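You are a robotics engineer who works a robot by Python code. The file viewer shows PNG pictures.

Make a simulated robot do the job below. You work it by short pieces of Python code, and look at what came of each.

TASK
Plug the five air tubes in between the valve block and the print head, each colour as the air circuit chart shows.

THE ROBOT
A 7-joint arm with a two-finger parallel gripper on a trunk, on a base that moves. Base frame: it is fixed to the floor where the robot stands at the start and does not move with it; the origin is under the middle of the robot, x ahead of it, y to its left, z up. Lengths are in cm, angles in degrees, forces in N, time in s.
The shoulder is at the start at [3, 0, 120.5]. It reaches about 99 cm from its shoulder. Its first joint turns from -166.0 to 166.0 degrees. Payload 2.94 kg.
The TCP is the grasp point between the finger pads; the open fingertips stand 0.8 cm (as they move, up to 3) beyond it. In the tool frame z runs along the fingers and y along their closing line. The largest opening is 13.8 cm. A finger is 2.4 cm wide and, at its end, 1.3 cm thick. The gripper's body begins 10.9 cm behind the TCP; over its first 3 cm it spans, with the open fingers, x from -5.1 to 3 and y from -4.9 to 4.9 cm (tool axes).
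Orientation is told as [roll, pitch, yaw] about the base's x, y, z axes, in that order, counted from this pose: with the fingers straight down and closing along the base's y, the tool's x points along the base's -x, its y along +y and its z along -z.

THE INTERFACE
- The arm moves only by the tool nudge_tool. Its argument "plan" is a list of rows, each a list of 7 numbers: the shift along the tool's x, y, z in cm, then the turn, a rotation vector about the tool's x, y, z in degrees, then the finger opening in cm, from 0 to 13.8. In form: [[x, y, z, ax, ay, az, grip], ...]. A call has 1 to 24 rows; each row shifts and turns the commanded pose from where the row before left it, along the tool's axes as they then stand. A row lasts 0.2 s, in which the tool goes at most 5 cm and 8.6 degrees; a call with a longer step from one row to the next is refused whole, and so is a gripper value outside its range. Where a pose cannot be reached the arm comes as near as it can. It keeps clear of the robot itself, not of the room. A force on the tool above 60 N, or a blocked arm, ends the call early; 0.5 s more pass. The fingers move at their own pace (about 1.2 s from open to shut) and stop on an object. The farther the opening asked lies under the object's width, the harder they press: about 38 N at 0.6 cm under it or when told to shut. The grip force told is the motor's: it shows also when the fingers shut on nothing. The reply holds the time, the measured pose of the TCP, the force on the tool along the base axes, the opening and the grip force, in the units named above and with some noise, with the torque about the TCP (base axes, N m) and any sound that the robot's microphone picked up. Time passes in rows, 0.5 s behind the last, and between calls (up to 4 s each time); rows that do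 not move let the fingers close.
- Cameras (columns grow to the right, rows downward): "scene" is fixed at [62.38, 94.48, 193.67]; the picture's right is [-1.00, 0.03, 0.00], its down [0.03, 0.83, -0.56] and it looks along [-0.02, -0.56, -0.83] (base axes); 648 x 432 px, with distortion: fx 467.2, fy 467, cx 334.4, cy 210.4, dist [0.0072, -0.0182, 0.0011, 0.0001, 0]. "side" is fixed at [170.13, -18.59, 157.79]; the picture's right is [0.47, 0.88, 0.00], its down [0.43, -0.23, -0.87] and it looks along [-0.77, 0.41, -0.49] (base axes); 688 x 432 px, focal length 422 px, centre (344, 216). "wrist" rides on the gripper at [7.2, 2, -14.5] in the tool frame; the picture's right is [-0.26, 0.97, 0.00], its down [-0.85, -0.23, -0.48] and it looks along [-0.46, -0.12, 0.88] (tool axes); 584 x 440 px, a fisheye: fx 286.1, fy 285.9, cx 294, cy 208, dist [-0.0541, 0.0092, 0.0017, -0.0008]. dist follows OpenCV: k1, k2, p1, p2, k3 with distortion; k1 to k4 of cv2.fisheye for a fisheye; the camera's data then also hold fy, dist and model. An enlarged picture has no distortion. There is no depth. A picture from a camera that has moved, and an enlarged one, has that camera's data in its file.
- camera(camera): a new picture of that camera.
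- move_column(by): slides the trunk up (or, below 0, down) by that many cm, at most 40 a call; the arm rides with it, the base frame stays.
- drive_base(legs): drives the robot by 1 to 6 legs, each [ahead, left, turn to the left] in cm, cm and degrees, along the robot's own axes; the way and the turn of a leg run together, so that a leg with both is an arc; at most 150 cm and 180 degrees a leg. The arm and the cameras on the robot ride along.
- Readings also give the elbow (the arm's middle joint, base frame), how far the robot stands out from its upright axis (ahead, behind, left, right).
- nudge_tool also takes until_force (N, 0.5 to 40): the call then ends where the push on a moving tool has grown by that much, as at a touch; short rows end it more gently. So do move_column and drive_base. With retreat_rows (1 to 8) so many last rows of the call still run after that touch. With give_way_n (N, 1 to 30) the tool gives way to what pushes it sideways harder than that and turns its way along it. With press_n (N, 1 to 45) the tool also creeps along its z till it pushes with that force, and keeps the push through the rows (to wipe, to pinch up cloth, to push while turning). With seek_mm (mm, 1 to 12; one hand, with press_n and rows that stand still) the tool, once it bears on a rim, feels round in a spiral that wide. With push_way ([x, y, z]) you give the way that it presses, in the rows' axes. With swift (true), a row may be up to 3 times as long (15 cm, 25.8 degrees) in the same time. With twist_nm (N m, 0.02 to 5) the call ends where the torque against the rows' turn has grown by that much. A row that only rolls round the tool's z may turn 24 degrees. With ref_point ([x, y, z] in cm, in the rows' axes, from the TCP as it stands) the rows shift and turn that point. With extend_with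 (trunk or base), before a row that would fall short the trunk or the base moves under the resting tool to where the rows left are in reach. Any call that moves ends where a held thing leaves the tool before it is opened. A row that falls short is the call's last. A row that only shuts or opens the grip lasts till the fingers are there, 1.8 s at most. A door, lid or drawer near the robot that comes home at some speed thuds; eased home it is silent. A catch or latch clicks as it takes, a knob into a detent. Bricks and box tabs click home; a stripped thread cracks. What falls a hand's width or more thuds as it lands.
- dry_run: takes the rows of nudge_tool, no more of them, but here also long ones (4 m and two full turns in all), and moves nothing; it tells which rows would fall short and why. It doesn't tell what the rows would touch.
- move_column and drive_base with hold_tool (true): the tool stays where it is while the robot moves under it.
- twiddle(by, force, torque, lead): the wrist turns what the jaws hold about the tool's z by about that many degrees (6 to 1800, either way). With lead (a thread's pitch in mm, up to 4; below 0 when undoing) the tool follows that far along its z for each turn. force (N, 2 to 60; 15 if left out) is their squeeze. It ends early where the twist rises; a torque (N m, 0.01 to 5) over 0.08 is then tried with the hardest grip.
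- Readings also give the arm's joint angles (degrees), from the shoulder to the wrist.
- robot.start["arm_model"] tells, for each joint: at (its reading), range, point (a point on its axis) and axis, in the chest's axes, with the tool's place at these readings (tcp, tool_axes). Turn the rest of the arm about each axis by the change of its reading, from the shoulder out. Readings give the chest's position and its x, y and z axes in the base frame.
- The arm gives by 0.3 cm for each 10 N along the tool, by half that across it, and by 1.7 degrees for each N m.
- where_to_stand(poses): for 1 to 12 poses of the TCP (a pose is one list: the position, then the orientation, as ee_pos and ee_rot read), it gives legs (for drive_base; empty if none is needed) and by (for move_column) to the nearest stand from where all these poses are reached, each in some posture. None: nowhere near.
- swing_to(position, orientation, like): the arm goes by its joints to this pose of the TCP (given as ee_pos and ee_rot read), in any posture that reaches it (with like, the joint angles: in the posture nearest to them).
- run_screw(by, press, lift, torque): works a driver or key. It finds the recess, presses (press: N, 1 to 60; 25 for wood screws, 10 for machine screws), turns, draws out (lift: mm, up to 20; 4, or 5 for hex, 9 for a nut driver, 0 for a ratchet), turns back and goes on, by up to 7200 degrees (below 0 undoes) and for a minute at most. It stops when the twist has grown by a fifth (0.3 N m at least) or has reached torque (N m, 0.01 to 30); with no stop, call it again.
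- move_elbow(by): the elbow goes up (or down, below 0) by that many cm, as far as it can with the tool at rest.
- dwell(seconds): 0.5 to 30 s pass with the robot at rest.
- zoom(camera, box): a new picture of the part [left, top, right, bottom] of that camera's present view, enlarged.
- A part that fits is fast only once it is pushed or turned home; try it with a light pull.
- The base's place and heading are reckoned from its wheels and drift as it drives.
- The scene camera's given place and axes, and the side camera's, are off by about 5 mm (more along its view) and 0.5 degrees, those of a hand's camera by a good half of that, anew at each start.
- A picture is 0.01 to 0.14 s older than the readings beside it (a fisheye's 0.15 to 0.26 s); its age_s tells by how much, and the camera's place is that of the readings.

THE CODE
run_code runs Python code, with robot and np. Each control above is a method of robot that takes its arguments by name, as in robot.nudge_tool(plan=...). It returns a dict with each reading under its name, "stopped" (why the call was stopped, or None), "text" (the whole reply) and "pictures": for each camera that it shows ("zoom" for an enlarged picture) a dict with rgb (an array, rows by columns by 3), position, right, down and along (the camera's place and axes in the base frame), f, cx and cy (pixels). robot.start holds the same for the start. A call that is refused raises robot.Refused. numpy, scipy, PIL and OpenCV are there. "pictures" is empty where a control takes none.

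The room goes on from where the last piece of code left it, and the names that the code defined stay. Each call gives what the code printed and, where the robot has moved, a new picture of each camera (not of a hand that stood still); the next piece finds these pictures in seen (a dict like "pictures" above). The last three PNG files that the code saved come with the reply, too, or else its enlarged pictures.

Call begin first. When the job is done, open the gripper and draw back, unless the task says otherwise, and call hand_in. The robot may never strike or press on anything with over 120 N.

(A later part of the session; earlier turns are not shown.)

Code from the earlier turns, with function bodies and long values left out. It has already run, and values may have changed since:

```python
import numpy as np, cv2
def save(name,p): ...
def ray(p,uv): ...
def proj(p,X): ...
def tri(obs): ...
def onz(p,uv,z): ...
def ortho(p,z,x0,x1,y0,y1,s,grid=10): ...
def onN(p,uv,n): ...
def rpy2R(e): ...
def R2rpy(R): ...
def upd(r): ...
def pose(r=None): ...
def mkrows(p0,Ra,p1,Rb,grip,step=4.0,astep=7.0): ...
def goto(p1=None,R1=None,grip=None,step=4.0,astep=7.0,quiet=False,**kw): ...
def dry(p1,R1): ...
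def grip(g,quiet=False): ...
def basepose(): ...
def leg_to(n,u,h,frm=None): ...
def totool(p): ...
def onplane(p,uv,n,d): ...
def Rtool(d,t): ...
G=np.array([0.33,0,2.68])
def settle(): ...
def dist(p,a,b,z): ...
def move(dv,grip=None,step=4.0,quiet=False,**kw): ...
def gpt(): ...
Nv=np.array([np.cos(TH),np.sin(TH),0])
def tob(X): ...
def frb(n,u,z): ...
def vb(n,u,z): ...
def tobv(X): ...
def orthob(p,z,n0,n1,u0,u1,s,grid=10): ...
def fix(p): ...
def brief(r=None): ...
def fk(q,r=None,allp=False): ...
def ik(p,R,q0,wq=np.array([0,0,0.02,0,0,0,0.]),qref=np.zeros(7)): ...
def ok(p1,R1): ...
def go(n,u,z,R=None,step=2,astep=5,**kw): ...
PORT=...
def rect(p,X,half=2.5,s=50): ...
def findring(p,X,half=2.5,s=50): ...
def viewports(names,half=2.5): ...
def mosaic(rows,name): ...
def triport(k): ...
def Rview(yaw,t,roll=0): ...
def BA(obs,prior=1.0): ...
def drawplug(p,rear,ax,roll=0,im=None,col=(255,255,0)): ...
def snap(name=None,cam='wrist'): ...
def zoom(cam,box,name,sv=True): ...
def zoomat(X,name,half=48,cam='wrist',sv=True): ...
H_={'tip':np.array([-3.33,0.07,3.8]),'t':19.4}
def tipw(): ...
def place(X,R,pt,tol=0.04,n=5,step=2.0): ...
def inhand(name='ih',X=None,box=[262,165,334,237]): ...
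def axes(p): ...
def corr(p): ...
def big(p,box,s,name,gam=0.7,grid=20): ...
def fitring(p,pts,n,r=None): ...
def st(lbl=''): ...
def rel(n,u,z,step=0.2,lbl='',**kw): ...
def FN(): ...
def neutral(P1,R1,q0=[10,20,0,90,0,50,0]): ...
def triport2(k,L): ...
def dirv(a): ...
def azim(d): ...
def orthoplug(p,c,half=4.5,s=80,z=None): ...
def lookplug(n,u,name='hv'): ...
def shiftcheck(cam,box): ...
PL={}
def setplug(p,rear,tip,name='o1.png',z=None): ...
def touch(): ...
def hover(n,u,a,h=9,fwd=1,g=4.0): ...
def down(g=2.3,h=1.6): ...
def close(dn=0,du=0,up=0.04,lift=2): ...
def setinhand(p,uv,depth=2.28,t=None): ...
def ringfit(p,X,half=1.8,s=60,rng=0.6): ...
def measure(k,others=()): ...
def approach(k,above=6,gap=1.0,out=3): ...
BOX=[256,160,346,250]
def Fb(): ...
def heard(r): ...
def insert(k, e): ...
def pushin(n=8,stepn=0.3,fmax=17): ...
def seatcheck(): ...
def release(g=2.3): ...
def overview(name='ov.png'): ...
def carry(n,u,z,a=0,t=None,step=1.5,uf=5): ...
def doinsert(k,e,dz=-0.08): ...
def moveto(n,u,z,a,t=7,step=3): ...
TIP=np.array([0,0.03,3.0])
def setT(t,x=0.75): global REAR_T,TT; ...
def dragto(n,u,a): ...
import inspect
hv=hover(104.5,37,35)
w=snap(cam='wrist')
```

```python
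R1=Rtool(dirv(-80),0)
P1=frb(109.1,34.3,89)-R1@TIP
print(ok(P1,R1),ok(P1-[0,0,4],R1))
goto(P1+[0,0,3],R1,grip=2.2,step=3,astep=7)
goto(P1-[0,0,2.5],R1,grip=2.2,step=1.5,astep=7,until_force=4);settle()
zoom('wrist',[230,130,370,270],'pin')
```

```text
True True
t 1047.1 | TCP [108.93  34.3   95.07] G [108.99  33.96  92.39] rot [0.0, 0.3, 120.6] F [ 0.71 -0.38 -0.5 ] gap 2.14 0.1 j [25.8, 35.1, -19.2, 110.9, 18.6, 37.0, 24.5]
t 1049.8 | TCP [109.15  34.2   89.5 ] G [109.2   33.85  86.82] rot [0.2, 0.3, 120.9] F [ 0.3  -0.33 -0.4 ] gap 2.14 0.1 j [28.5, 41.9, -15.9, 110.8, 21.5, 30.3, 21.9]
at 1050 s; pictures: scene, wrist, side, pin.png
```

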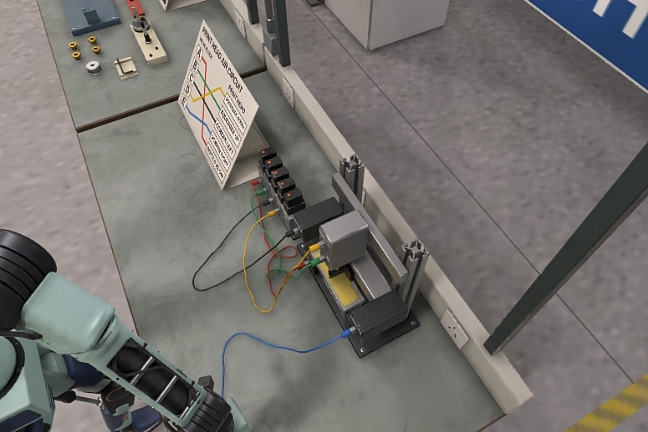

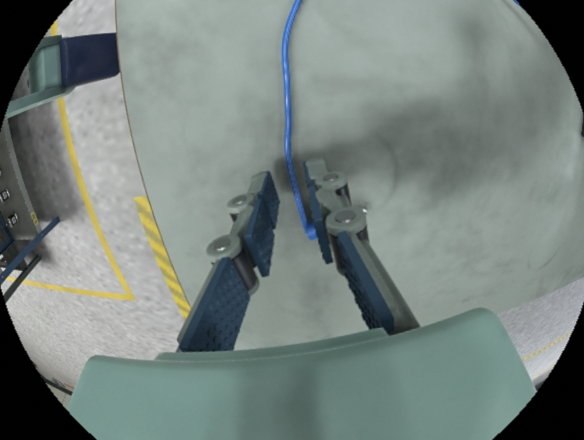

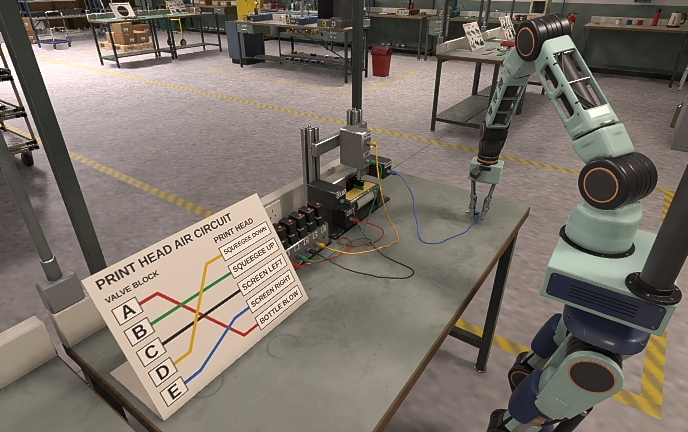

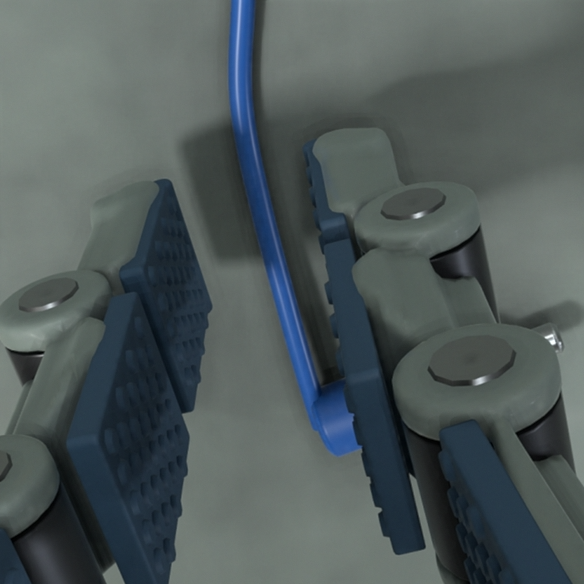

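```python
rel(0,0,-2.0,step=0.15,until_force=2.5,lbl='touch');settle()
rel(0,0,0.08);grip(0);settle();st('closed')
rel(0,0,0.7,step=0.3)
zoom('wrist',[230,130,370,270],'pin')
```

```text
touch tip [108.45  38.12  85.12] F [ 0.43 -0.27  0.1 ] M [0.03 0.03 0.02] gap 2.14 0.1 rot [0.2, 0.3, 120.9]
    ["stopped in row 13: the force on the tool changed by as much as was asked; the commanded pose now lies on the row's line, as far along as the tool got"]
 tip [108.52  38.29  85.26] F [ 0.63 -0.03  0.4 ] M [ 0.04 -0.    0.  ] gap 2.14 0.0 rot [0.2, 0.3, 120.9]
t 1055.2 | TCP [109.23  34.35  88.11] G [109.3   34.03  85.43] rot [-0.1, -0.2, 121.4] F [0.21 0.35 0.41] gap 0.15 37.9 j [28.9, 43.6, -15.2, 110.7, 21.9, 28.5, 21.2]
closed tip [108.5   38.3   85.31] F [ 0.02 -0.02  0.12] M [-0.03 -0.03 -0.03] gap 0.15 37.9 rot [-0.1, -0.2, 121.4]
 tip [108.52  38.23  85.75] F [ 0.83  0.22 -0.2 ] M [0.02 0.03 0.01] gap 0.15 37.8 rot [-0.2, -0.1, 121.4]
at 1057 s; pictures: scene, wrist, side, pin.png
```

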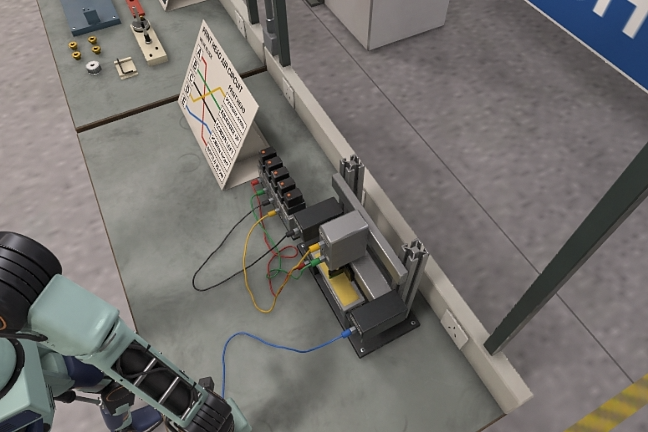

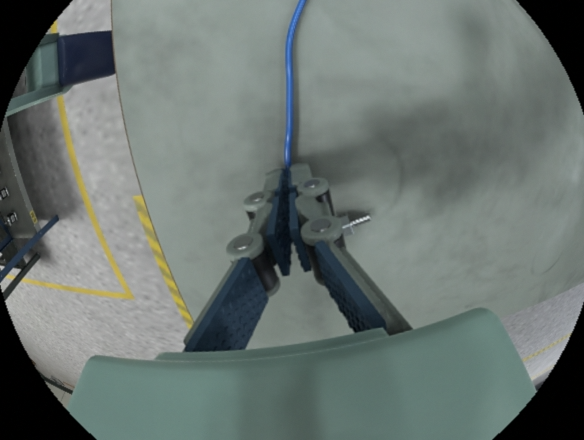

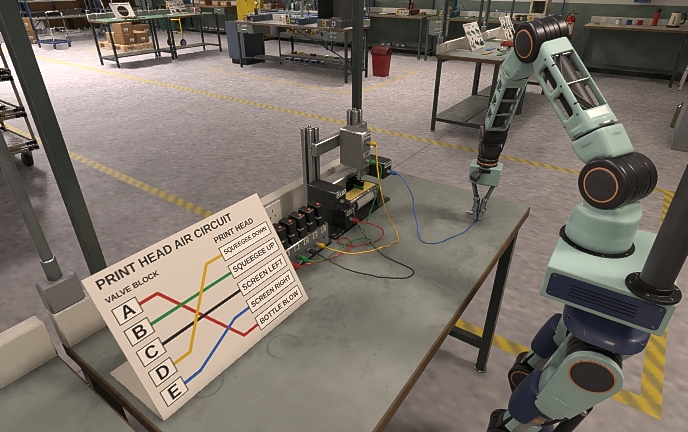

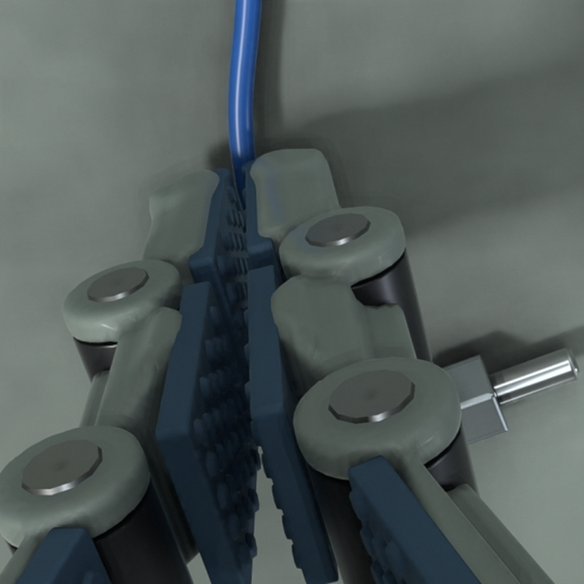

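```python
for a,r in [(-60,4.8),(-40,5.1),(-20,5.4),(0,5.7),(5,6.5)]:
    n=108.34+r*np.cos(np.radians(a));u=38.84+r*np.sin(np.radians(a))
    if not dragto(n,u,a): break
zoomat(frb(108,38.8,86),'sd',26,'side')
```

```text
t 1058.5 | TCP [110.51  34.56  89.2 ] G [110.67  34.27  86.52] rot [0.2, 0.1, 140.7] F [-0.39 -1.03  0.4 ] gap 0.11 37.6 j [34.5, 40.7, -10.6, 112.7, 15.5, 27.9, 5.0]
t 1060.3 | TCP [112.53  35.7   89.09] G [112.78  35.5   86.41] rot [-0.1, -0.2, 160.8] F [-0.09  0.04  0.3 ] gap 0.11 37.9 j [40.7, 40.0, -5.8, 114.2, 8.6, 26.0, -11.7]
t 1062.2 | TCP [113.26  37.07  88.91] G [113.56  36.96  86.23] rot [0.0, -0.2, -178.9] F [-0.32 -0.84  0.1 ] gap 0.11 37.8 j [46.9, 40.3, -0.9, 113.3, 1.5, 26.2, -28.1]
t 1063.9 | TCP [114.12  38.8   88.96] G [114.47  38.78  86.28] rot [0.2, 0.3, -159.4] F [ 0.41 -0.05 -0.6 ] gap 0.08 38.1 j [52.7, 41.1, 3.6, 111.4, -5.4, 28.0, -44.0]
t 1064.9 | TCP [114.85  39.47  88.92] G [115.18  39.51  86.24] rot [-0.2, 0.0, -153.5] F [-0.45 -0.04 -0.6 ] gap 0.08 38.0 j [55.2, 41.1, 5.1, 111.6, -7.3, 27.6, -49.2]
at 1065 s; pictures: scene, wrist, side, sd.png
```

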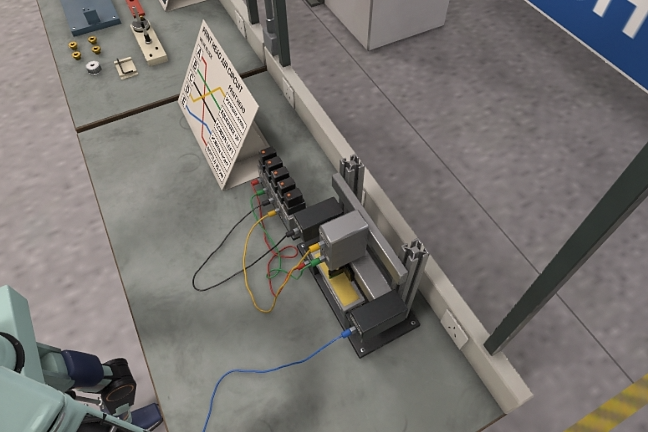

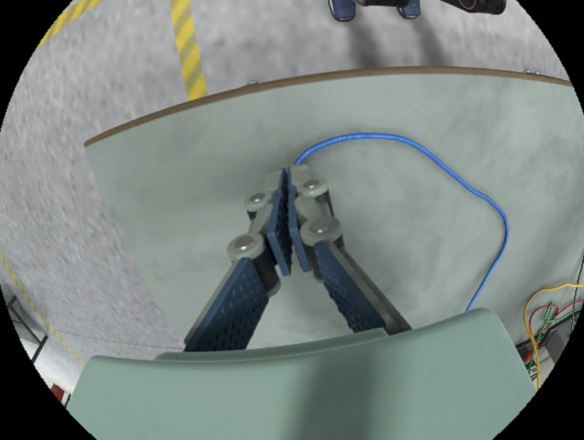

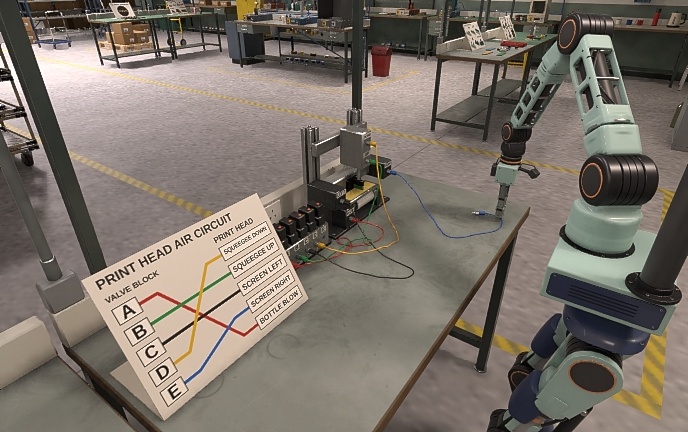

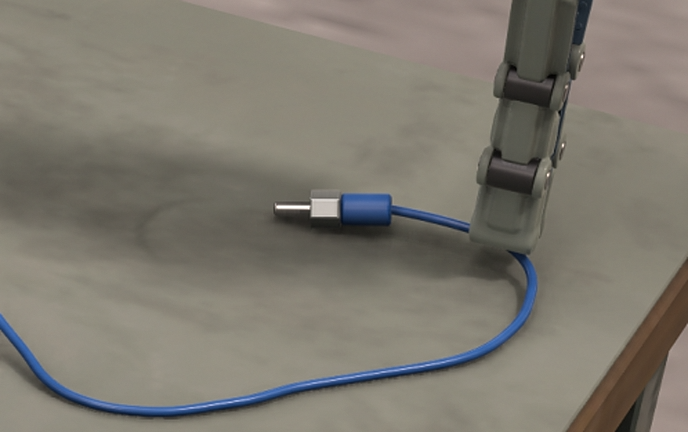

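```python
rel(0,0,-0.8,step=0.3,until_force=3); grip(2.5); rel(0,0,7,step=2); grip(4)
setT(7,0.8)
hv=hover(108,38.5,12)
```

```text
tip [110.88  39.04  85.29] F [ 0.04 -0.45 -0.4 ] M [ 0.04  0.   -0.01] gap 0.08 38.3 rot [0.0, 0.0, -153.8]
t 1066.8 | TCP [114.73  39.38  88.33] G [115.06  39.41  85.65] rot [0.0, 0.0, -153.8] F [-0.16  0.39  1.36] gap 2.46 0.0 j [55.0, 42.0, 4.9, 111.4, -7.4, 26.9, -49.0]
 tip [110.9   39.22  92.33] F [-0.29  0.65  0.2 ] M [-0.01 -0.01  0.  ] gap 2.46 0.2 rot [0.0, 0.0, -153.8]
t 1068.8 | TCP [114.89  39.6   95.26] G [115.22  39.63  92.58] rot [0.0, 0.0, -153.8] F [-0.15 -0.3   0.36] gap 3.96 0.1 j [56.2, 33.1, 6.3, 112.0, -6.1, 35.2, -50.2]
t 1069.8 | TCP [106.92  38.16  97.44] G [106.93  38.17  94.74] rot [-0.1, -6.8, -147.2] F [-0.28  0.11 -0.4 ] gap 3.96 0.0 j [56.3, 34.2, 12.8, 105.8, -2.4, 36.9, -54.8]
at 1070 s; pictures: scene, wrist, side, hv.png
```

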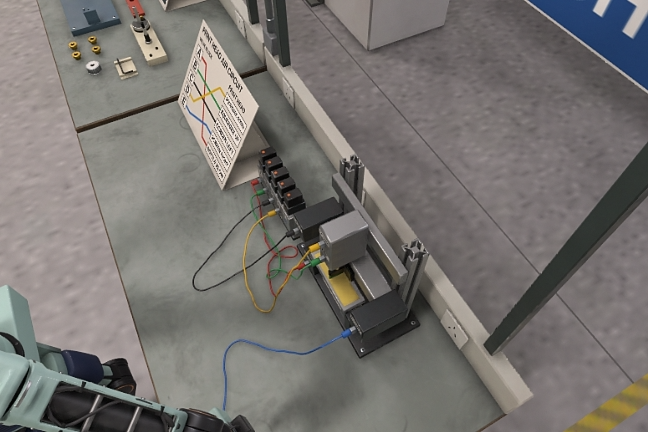

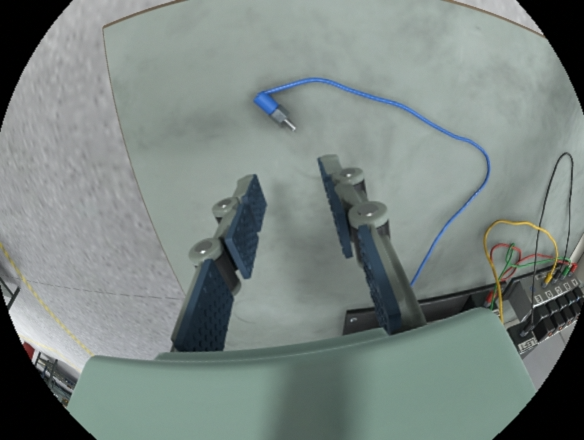

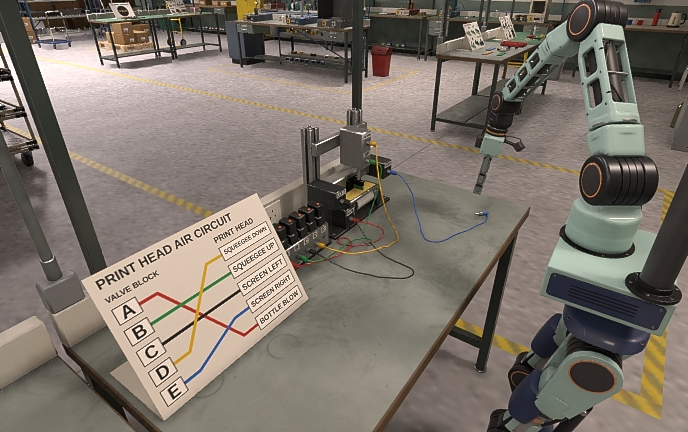

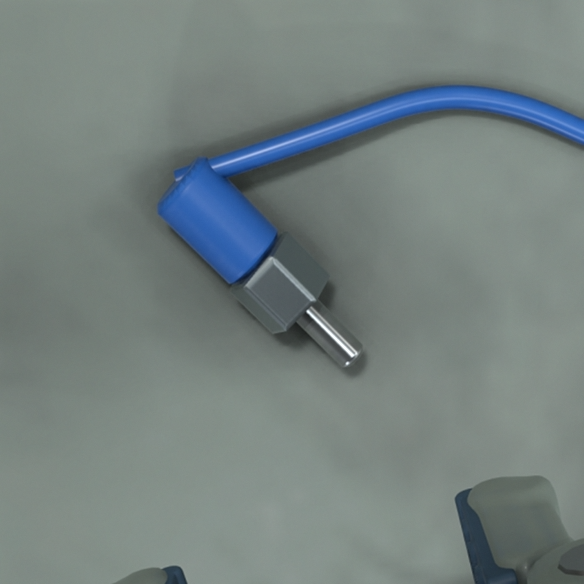

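```python
setplug(hv,(180,183),(352,358),name=None)
for uv in [(230,165),(300,140),(400,105),(470,97),(583,130)]:
    print(tob(onz(hv,uv,85.3)))
w=snap(cam='wrist')
for uv in [(320,80),(360,94),(400,104),(440,128),(475,146),(488,170),(450,222)]:
    print(tob(onz(w,uv,85.25)))
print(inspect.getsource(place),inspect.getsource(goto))
```

```text
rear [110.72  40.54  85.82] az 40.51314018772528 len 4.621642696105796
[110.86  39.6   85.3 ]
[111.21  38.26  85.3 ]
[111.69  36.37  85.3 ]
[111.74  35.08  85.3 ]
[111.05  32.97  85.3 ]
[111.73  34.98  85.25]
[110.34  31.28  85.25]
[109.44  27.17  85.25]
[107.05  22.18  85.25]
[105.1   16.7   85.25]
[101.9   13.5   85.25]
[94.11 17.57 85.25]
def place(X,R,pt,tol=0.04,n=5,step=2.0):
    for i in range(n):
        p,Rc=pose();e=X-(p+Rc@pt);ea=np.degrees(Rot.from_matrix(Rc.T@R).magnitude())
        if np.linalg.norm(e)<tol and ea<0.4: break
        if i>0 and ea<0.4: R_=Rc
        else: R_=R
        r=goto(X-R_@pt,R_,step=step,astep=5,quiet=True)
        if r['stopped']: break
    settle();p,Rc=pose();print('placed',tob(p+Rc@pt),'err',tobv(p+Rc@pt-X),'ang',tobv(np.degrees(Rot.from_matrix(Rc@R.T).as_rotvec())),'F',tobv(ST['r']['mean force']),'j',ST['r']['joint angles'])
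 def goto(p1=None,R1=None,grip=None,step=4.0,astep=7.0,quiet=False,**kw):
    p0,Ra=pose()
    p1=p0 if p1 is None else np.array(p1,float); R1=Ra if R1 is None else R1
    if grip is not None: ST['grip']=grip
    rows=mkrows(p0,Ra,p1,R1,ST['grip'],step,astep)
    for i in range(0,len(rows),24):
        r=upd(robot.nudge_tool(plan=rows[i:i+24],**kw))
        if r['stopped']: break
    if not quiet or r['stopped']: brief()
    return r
at 1070 s; pictures: none, as the robot has not moved
```

```python
R1=Rtool(PL['d'],0)
C=PL['rear']+3.0*PL['d']
P1=np.array([C[0],C[1],86.9])-R1@TIP
R2=Rtool(dirv(-72),0);P2=frb(110.6,41,86)+3*dirv(-72)-R2@TIP
print(ok(P1,R1),ok(P2,R2))
goto(P1+[0,0,3],R1,grip=2.7,step=3,astep=7)
place(P1+R1@TIP,R1,TIP,tol=0.12,n=3,step=1.5)
rel(0,0,-2.3,step=0.15,until_force=2.5,lbl='touch');settle()
p,R=pose();print(tob(p+R@TIP))
zoom('wrist',[230,130,370,270],'pin')
```

```text
True True
t 1071.7 | TCP [108.54  38.58  92.78] G [108.79  38.81  90.1 ] rot [-0.2, 0.2, -118.7] F [ 0.92 -0.67 -0.3 ] gap 2.69 0.0 j [55.1, 40.5, 13.6, 104.0, -15.0, 37.1, -71.9]
placed [108.52  38.66  86.83] err [ 0.07  0.06 -0.07] ang [-0.27  0.16 -0.01] F [ 0.02 -0.12  0.03] j [54.9, 44.0, 13.1, 103.6, -15.6, 34.1, -71.8]
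touch tip [105.36  36.02  85.21] F [0.37 0.4  0.5 ] M [-0.02 -0.03  0.01] gap 2.69 0.0 rot [0.1, -0.3, -118.6]
    ["stopped in row 16: the force on the tool changed by as much as was asked; the commanded pose now lies on the row's line, as far along as the tool got"]
[108.42  38.61  84.99]
at 1079 s; pictures: scene, wrist, side, pin.png
```

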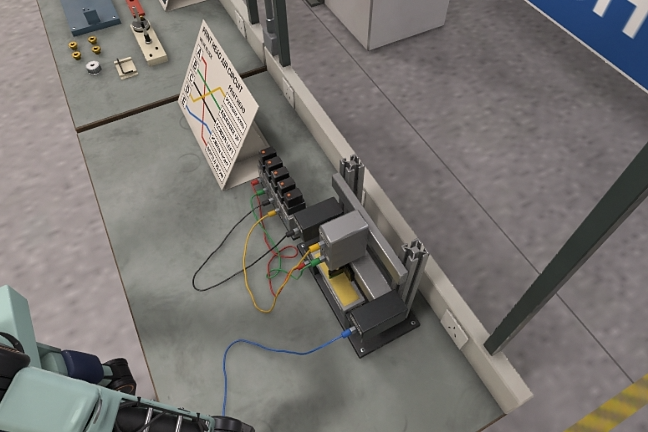

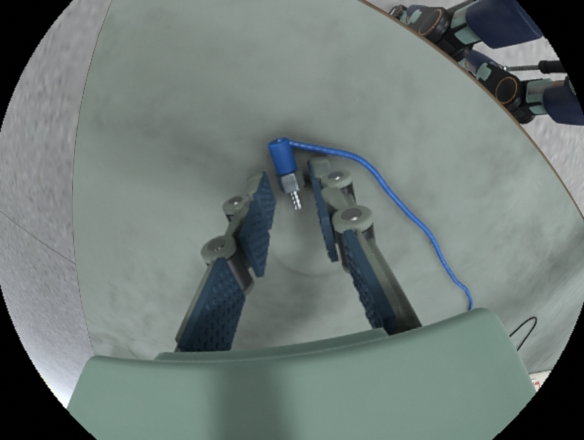

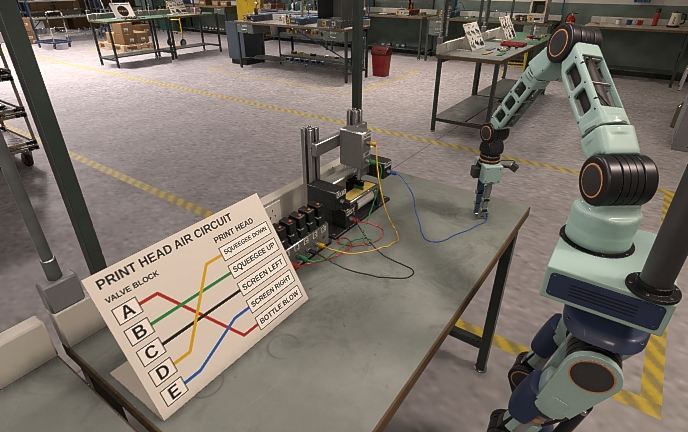

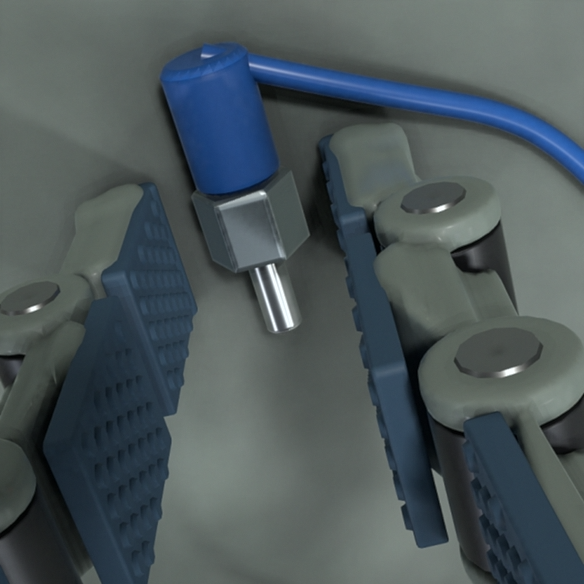

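```python
rel(0,0,0.06);grip(0);settle();st('closed')
rel(0,0,0.9,step=0.3);settle()
p,R=pose();z0=tob(p+R@TIP)[2];print(z0)
for a in (20,0,-20,-40,-60,-74):
    R1=Rtool(dirv(a),0);f=(40-a)/114
    P1=frb(110.72-0.2*f,40.54+0.8*f,z0)+3.0*dirv(a)-R1@TIP
    r=goto(P1,R1,step=0.8,astep=4,until_force=4,quiet=True)
    if r['stopped']: break
settle();st('turned')
zoom('wrist',[230,100,370,240],'pin')
```

```text
tip [105.36  36.02  85.21] F [-1.05 -0.24  0.7 ] M [ 0.01  0.01 -0.01] gap 2.69 0.0 rot [0.1, -0.3, -118.6]
t 1079.6 | TCP [108.43  38.59  88.02] G [108.67  38.8   85.34] rot [0.1, -0.3, -118.6] F [-0.04 -0.25  0.01] gap 1.66 38.2 j [54.4, 46.4, 12.3, 103.1, -16.1, 32.1, -71.4]
closed tip [105.37  35.97  85.23] F [-0.35 -0.16 -0.11] M [ 0.01 -0.03  0.01] gap 1.66 37.4 rot [0.1, -0.3, -118.6]
 tip [105.5   36.09  86.11] F [0.59 0.42 0.4 ] M [ 0.01 -0.01 -0.02] gap 1.66 38.2 rot [0.1, -0.3, -118.6]
85.85009805158846
turned tip [108.74  47.99  85.96] F [ 0.   -0.14 -0.29] M [ 0.02 -0.02  0.  ] gap 1.61 38.1 rot [-0.1, 0.0, 127.4]
at 1091 s; pictures: scene, wrist, side, pin.png
```

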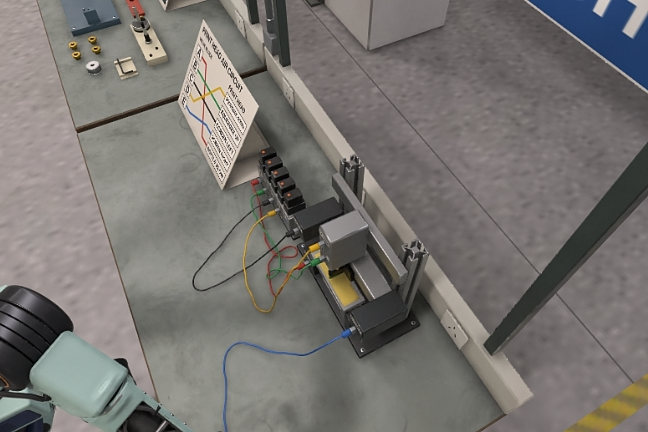

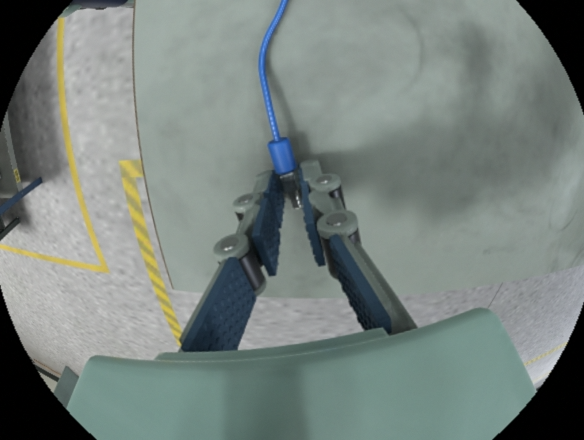

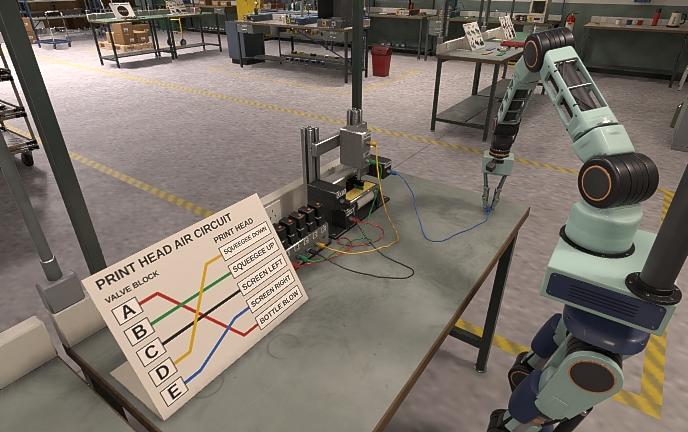

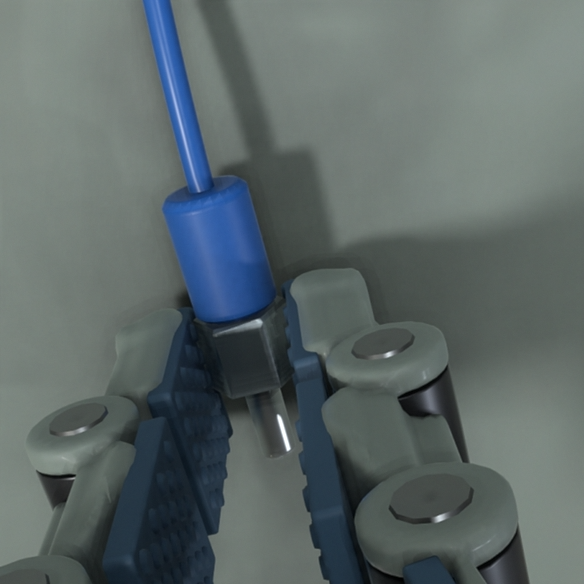

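```python
rel(0,0,-1.1,step=0.15,until_force=2.5,lbl='set');settle()
grip(2.6);settle();rel(0,0,6,step=1.5);grip(4)
setT(7,0.8)
hv=hover(109.9,43.5,-74)
```

```text
set tip [108.56  48.    85.18] F [0.73 0.79 0.  ] M [-0.    0.02  0.01] gap 1.61 37.4 rot [0.0, 0.0, 127.3]
    ["stopped in row 7: the force on the tool changed by as much as was asked; the commanded pose now lies on the row's line, as far along as the tool got"]
t 1094.5 | TCP [109.7   44.15  87.98] G [109.78  43.83  85.3 ] rot [0.1, 0.0, 126.8] F [-0.06 -0.01 -0.05] gap 2.55 0.5 j [39.9, 49.5, -13.9, 96.4, 18.1, 36.3, 11.4]
 tip [108.71  47.99  91.35] F [ 0.49 -0.4   0.3 ] M [ 0.01 -0.    0.02] gap 2.55 0.0 rot [0.2, 0.0, 126.8]
t 1096.8 | TCP [109.83  44.16  94.15] G [109.92  43.84  91.47] rot [0.1, 0.0, 126.8] F [-0.29  0.14 -0.24] gap 3.97 0.7 j [38.4, 42.8, -16.1, 97.0, 16.2, 42.5, 12.7]
t 1097.7 | TCP [109.68  44.45  97.46] G [109.69  44.43  94.76] rot [-0.1, -6.5, 127.4] F [-0.04 -0.09 -0.4 ] gap 3.97 0.1 j [34.1, 36.8, -18.9, 102.3, 13.7, 37.2, 15.1]
at 1098 s; pictures: scene, wrist, side, hv.png
```

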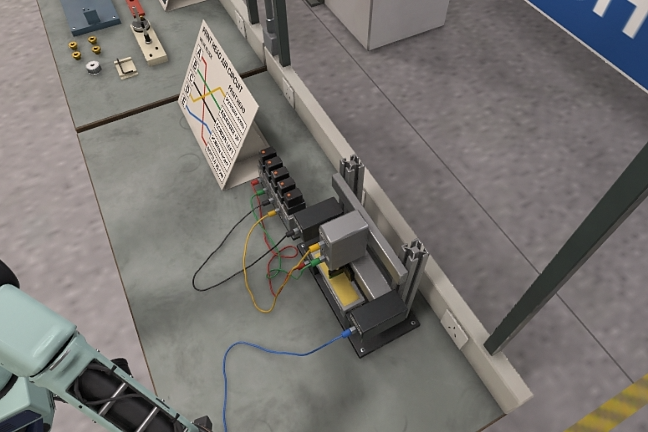

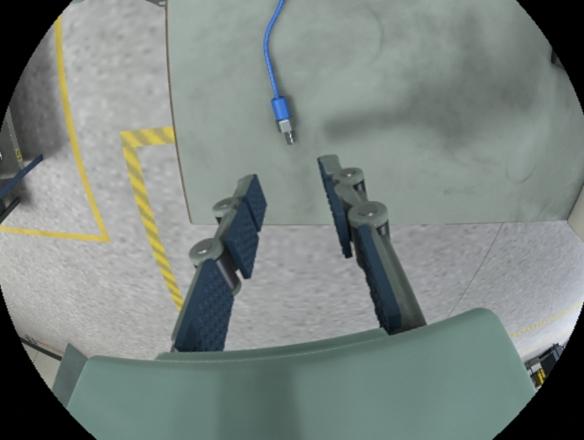

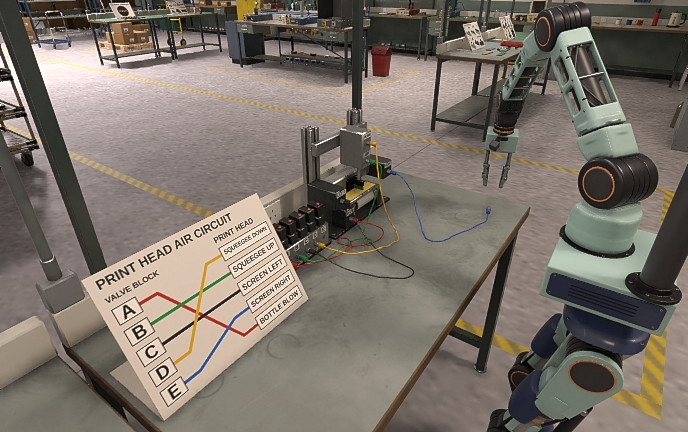

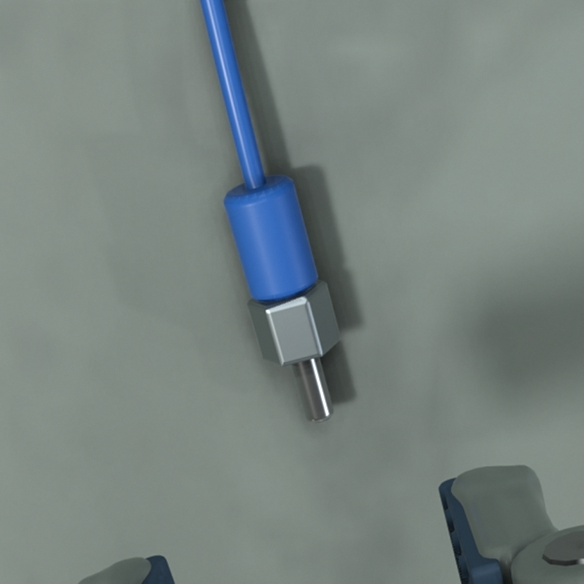

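```python
setplug(hv,(257,186),(320,417),name='o1.png')
down(); td=touch()
```

```text
rear [110.65  41.03  85.82] az -74.49659673158918 len 4.655409525706604
placed [110.64  40.88  87.32] err [-0.01 -0.15 -0.1 ] ang [-0.12  0.07  0.01] F [ 0.11  0.06 -0.51] j [34.7, 42.7, -15.3, 108.5, 17.1, 24.7, 14.7]
touch tip [109.26  45.65  85.74] F [-0.4   0.37  0.8 ] M [-0.   -0.01 -0.03] gap 2.24 0.1 rot [0.2, -6.8, 126.5]
    ["stopped in row 13: the force on the tool changed by as much as was asked; the commanded pose now lies on the row's line, as far along as the tool got"]
rear pt at [110.54  40.98  85.72] plug [110.65  41.03  85.82]
in tool [ 0.73 -0.16  2.08] [-0.99 -0.    0.12]
at 1105 s; pictures: scene, wrist, side, o1.png, td.png
```

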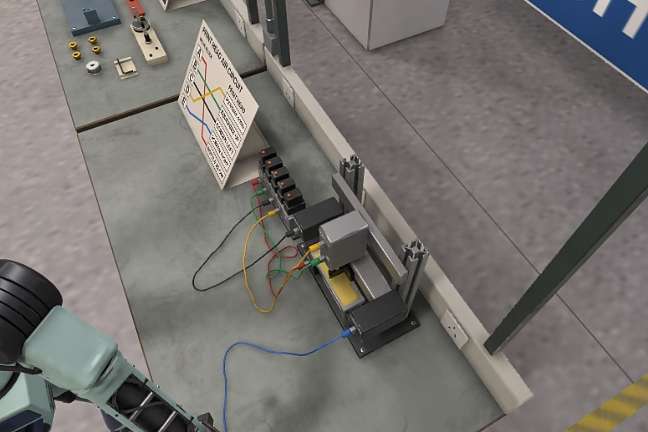

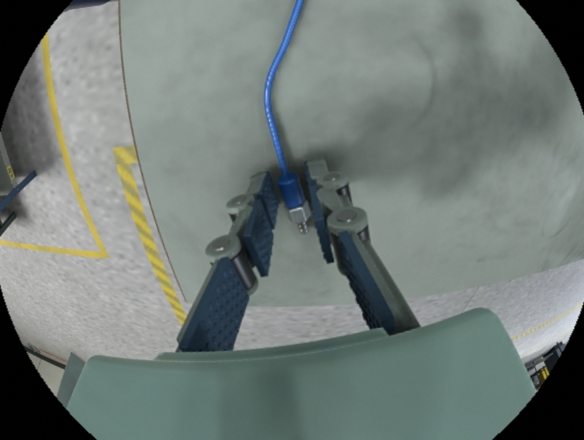

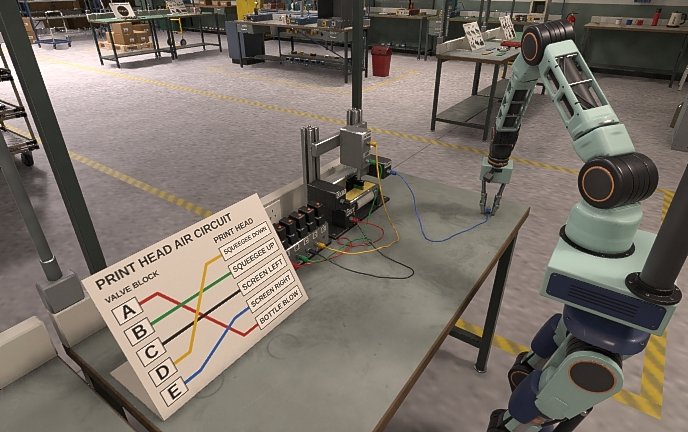

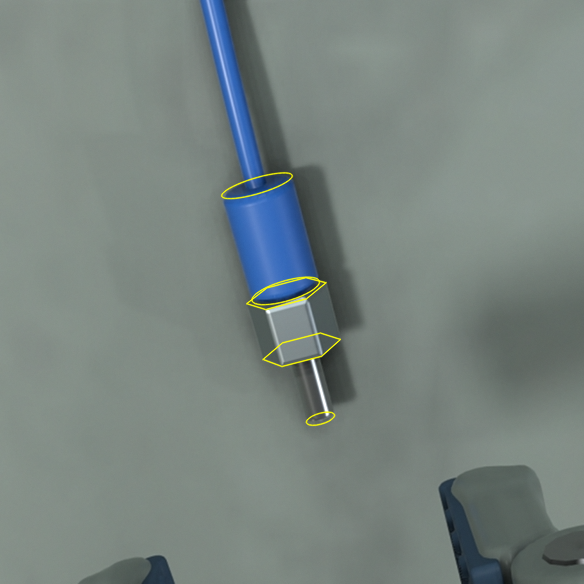

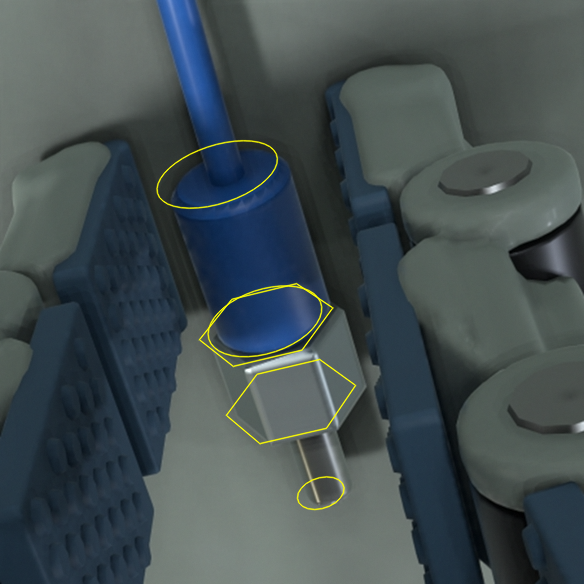

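```python
ih=close()
```

```text
rise tip [109.26  45.65  85.74] F [ 0.08 -0.35  0.6 ] M [ 0.03  0.01 -0.01] gap 2.24 0.1 rot [0.2, -6.8, 126.5]
closed tip [109.26  45.65  85.73] F [0.12 0.02 0.17] M [-0.01 -0.03 -0.03] gap 1.36 38.1 rot [0.2, -6.8, 126.5]
lifted tip [109.41  45.55  87.77] F [ 0.23 -0.52 -0.9 ] M [ 0.01 -0.   -0.01] gap 1.36 38.1 rot [0.1, -6.9, 126.4]
{'tip': array([-3.84,  0.03,  2.79]), 't': 6.799624145800581, 'R': array([[-0.73,  0.63,  0.27],
       [ 0.6 ,  0.77, -0.21],
       [-0.34,  0.  , -0.94]])}
at 1109 s; pictures: scene, wrist, side, ih0.png, ih.png
```

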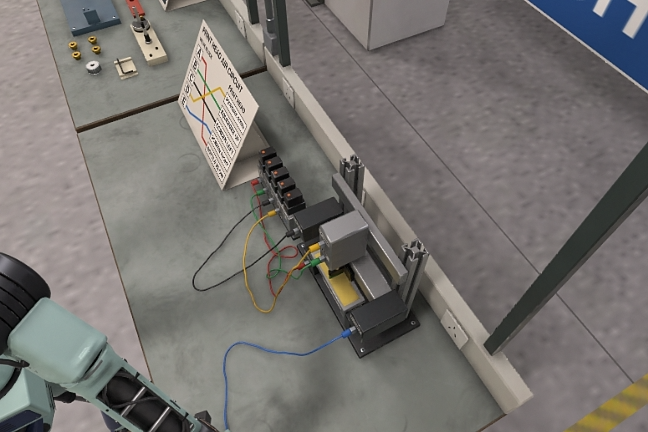

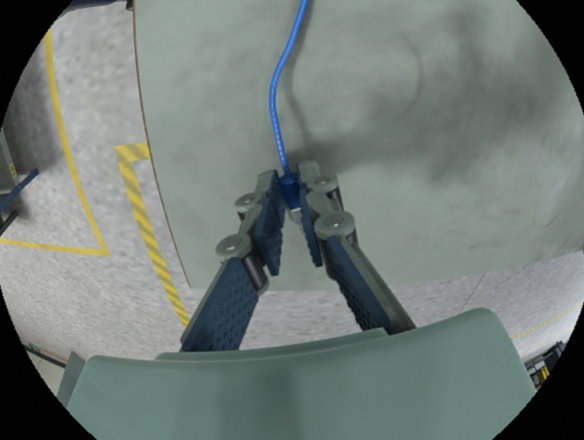

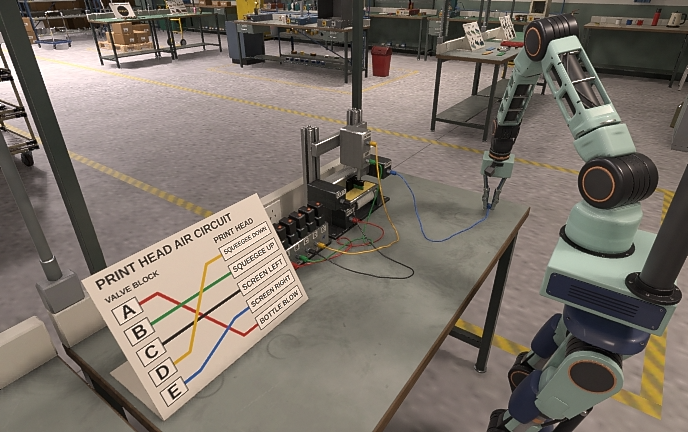

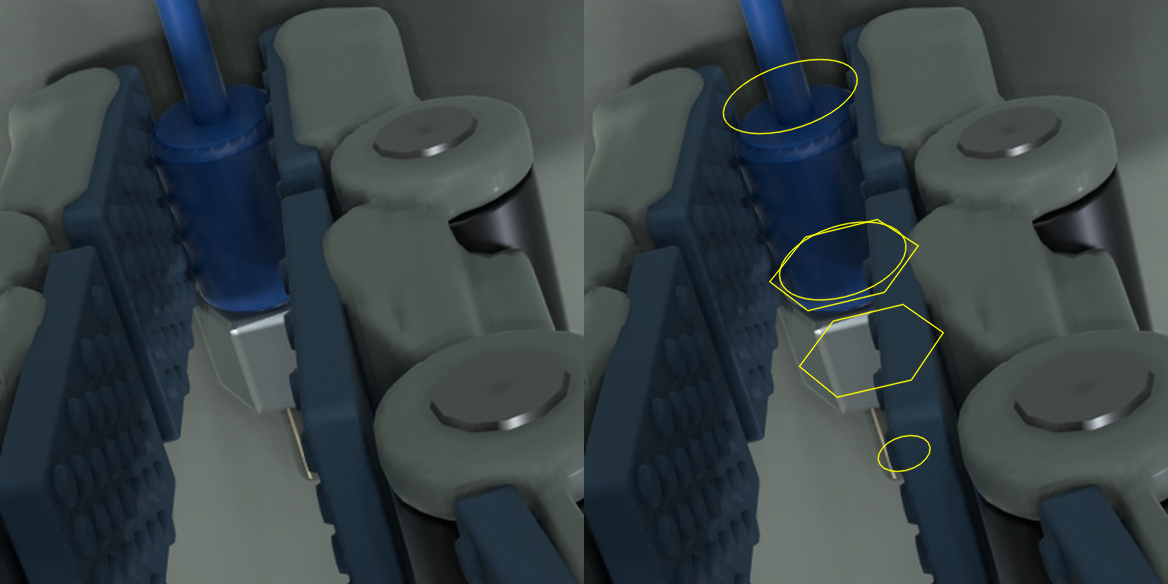

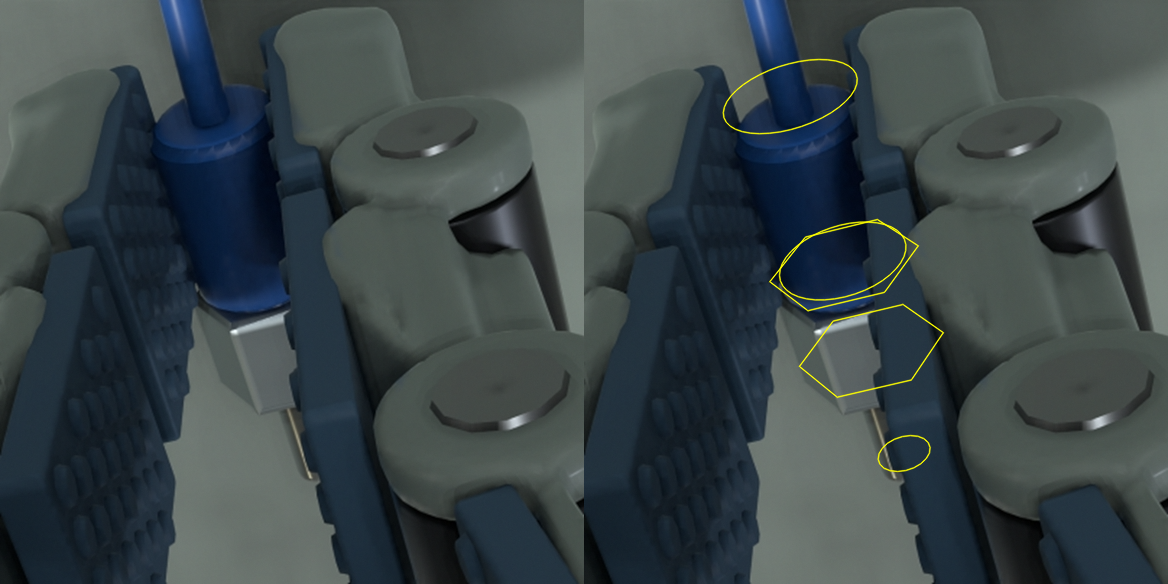

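```python
setinhand(ih,(212,118))
path=[(111,39,97,-74),(112,30,103,-60),(112,18,104,-40),(109,6,103,-20)]
for n,u,z,a in path:
    R1=Rtool(dirv(a),H_['t']);print(ok(frb(n,u,z)-R1@G,R1))
for n,u,z,a in path:
    if not carry(n,u,z,a): break
```

```text
rear [0.56 0.02 2.23] tip [-4.07  0.01  2.78]
True
True
True
True
t 1113.2 | TCP [110.79  39.05  99.64] G [110.79  39.03  96.94] rot [0.1, -6.6, 126.7] F [ 0.06 -0.13 -0.4 ] gap 1.36 37.5 j [27.5, 29.0, -21.4, 112.1, 12.0, 35.3, 19.8]
t 1118.0 | TCP [112.12  29.91 105.73] G [112.14  29.93 103.03] rot [-0.5, -7.0, 141.5] F [ 0.06 -0.13 -0.5 ] gap 1.36 38.0 j [17.7, 12.5, -21.3, 123.6, 2.3, 38.5, 20.6]
t 1123.2 | TCP [111.94  18.01 106.55] G [111.94  18.   103.85] rot [0.1, -6.9, 160.6] F [-0.52 -1.09  0.4 ] gap 1.36 37.3 j [8.3, 2.3, -13.9, 133.8, -2.5, 37.4, 21.1]
t 1128.5 | TCP [109.04   5.96 105.96] G [109.05   5.94 103.26] rot [0.3, -6.8, -179.0] F [-0.37 -0.4   0.1 ] gap 1.36 38.2 j [-2.0, 3.7, -3.7, 133.6, -3.0, 36.2, 21.6]
at 1129 s; pictures: scene, wrist, side
```

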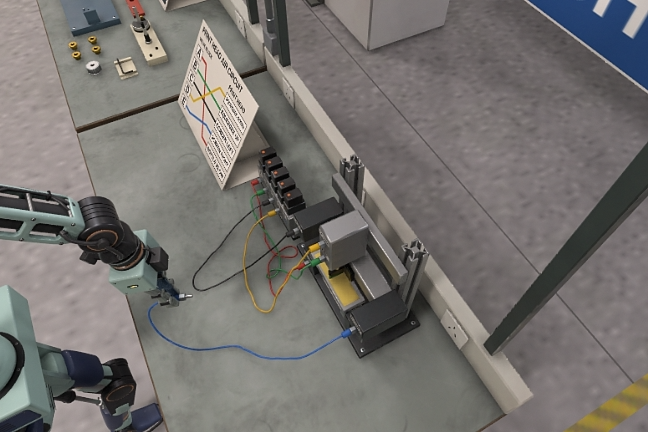

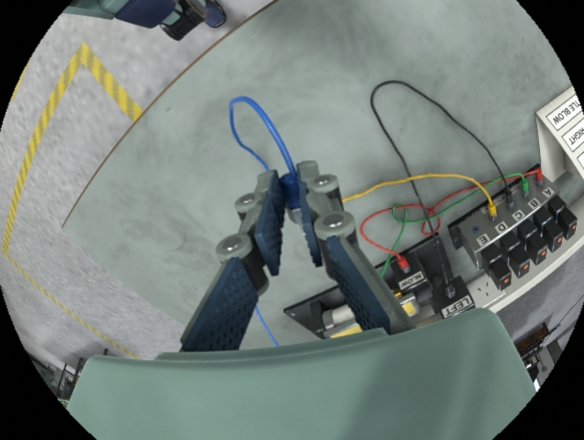

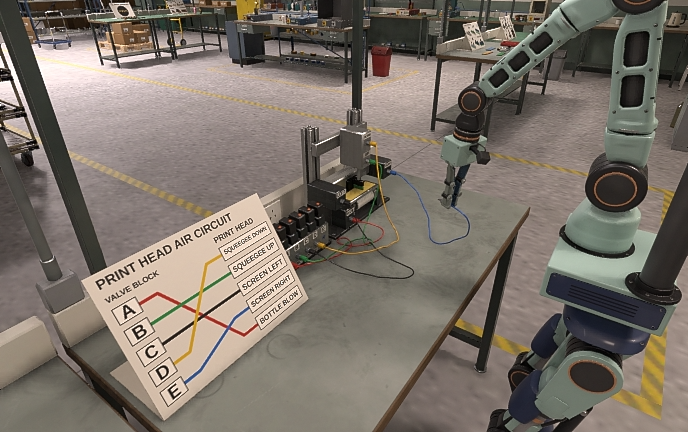

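```python
for n,u,z,a in [(103,-3,100,-5),(95,-9,97,0),(88,-9.1,96,0)]:
    if not carry(n,u,z,a): break
ih=inhand('ih',None,BOX)
zoomat(PORT['E']+6*Nv,'sd',40,'side')
```

```text
t 1133.4 | TCP [102.97  -3.   102.67] G [102.98  -3.01  99.97] rot [0.1, -6.7, -164.2] F [ 0.48  0.14 -0.1 ] gap 1.36 38.0 j [-8.7, 16.6, 2.3, 123.2, -4.7, 33.7, 20.8]
t 1138.0 | TCP [95.02 -9.02 99.61] G [95.03 -9.   96.91] rot [-0.5, -6.8, -159.0] F [-0.14  0.48 -0.2 ] gap 1.36 37.9 j [-13.2, 30.9, 3.3, 105.9, -6.8, 37.0, 22.1]
t 1141.3 | TCP [88.06 -9.   98.79] G [88.06 -9.   96.09] rot [0.0, -6.9, -159.1] F [ 0.02 -1.08  0.  ] gap 1.36 38.4 j [-10.9, 40.1, 3.7, 90.8, -6.1, 42.6, 18.8]
at 1141 s; pictures: scene, wrist, side, ih.png, sd.png
```

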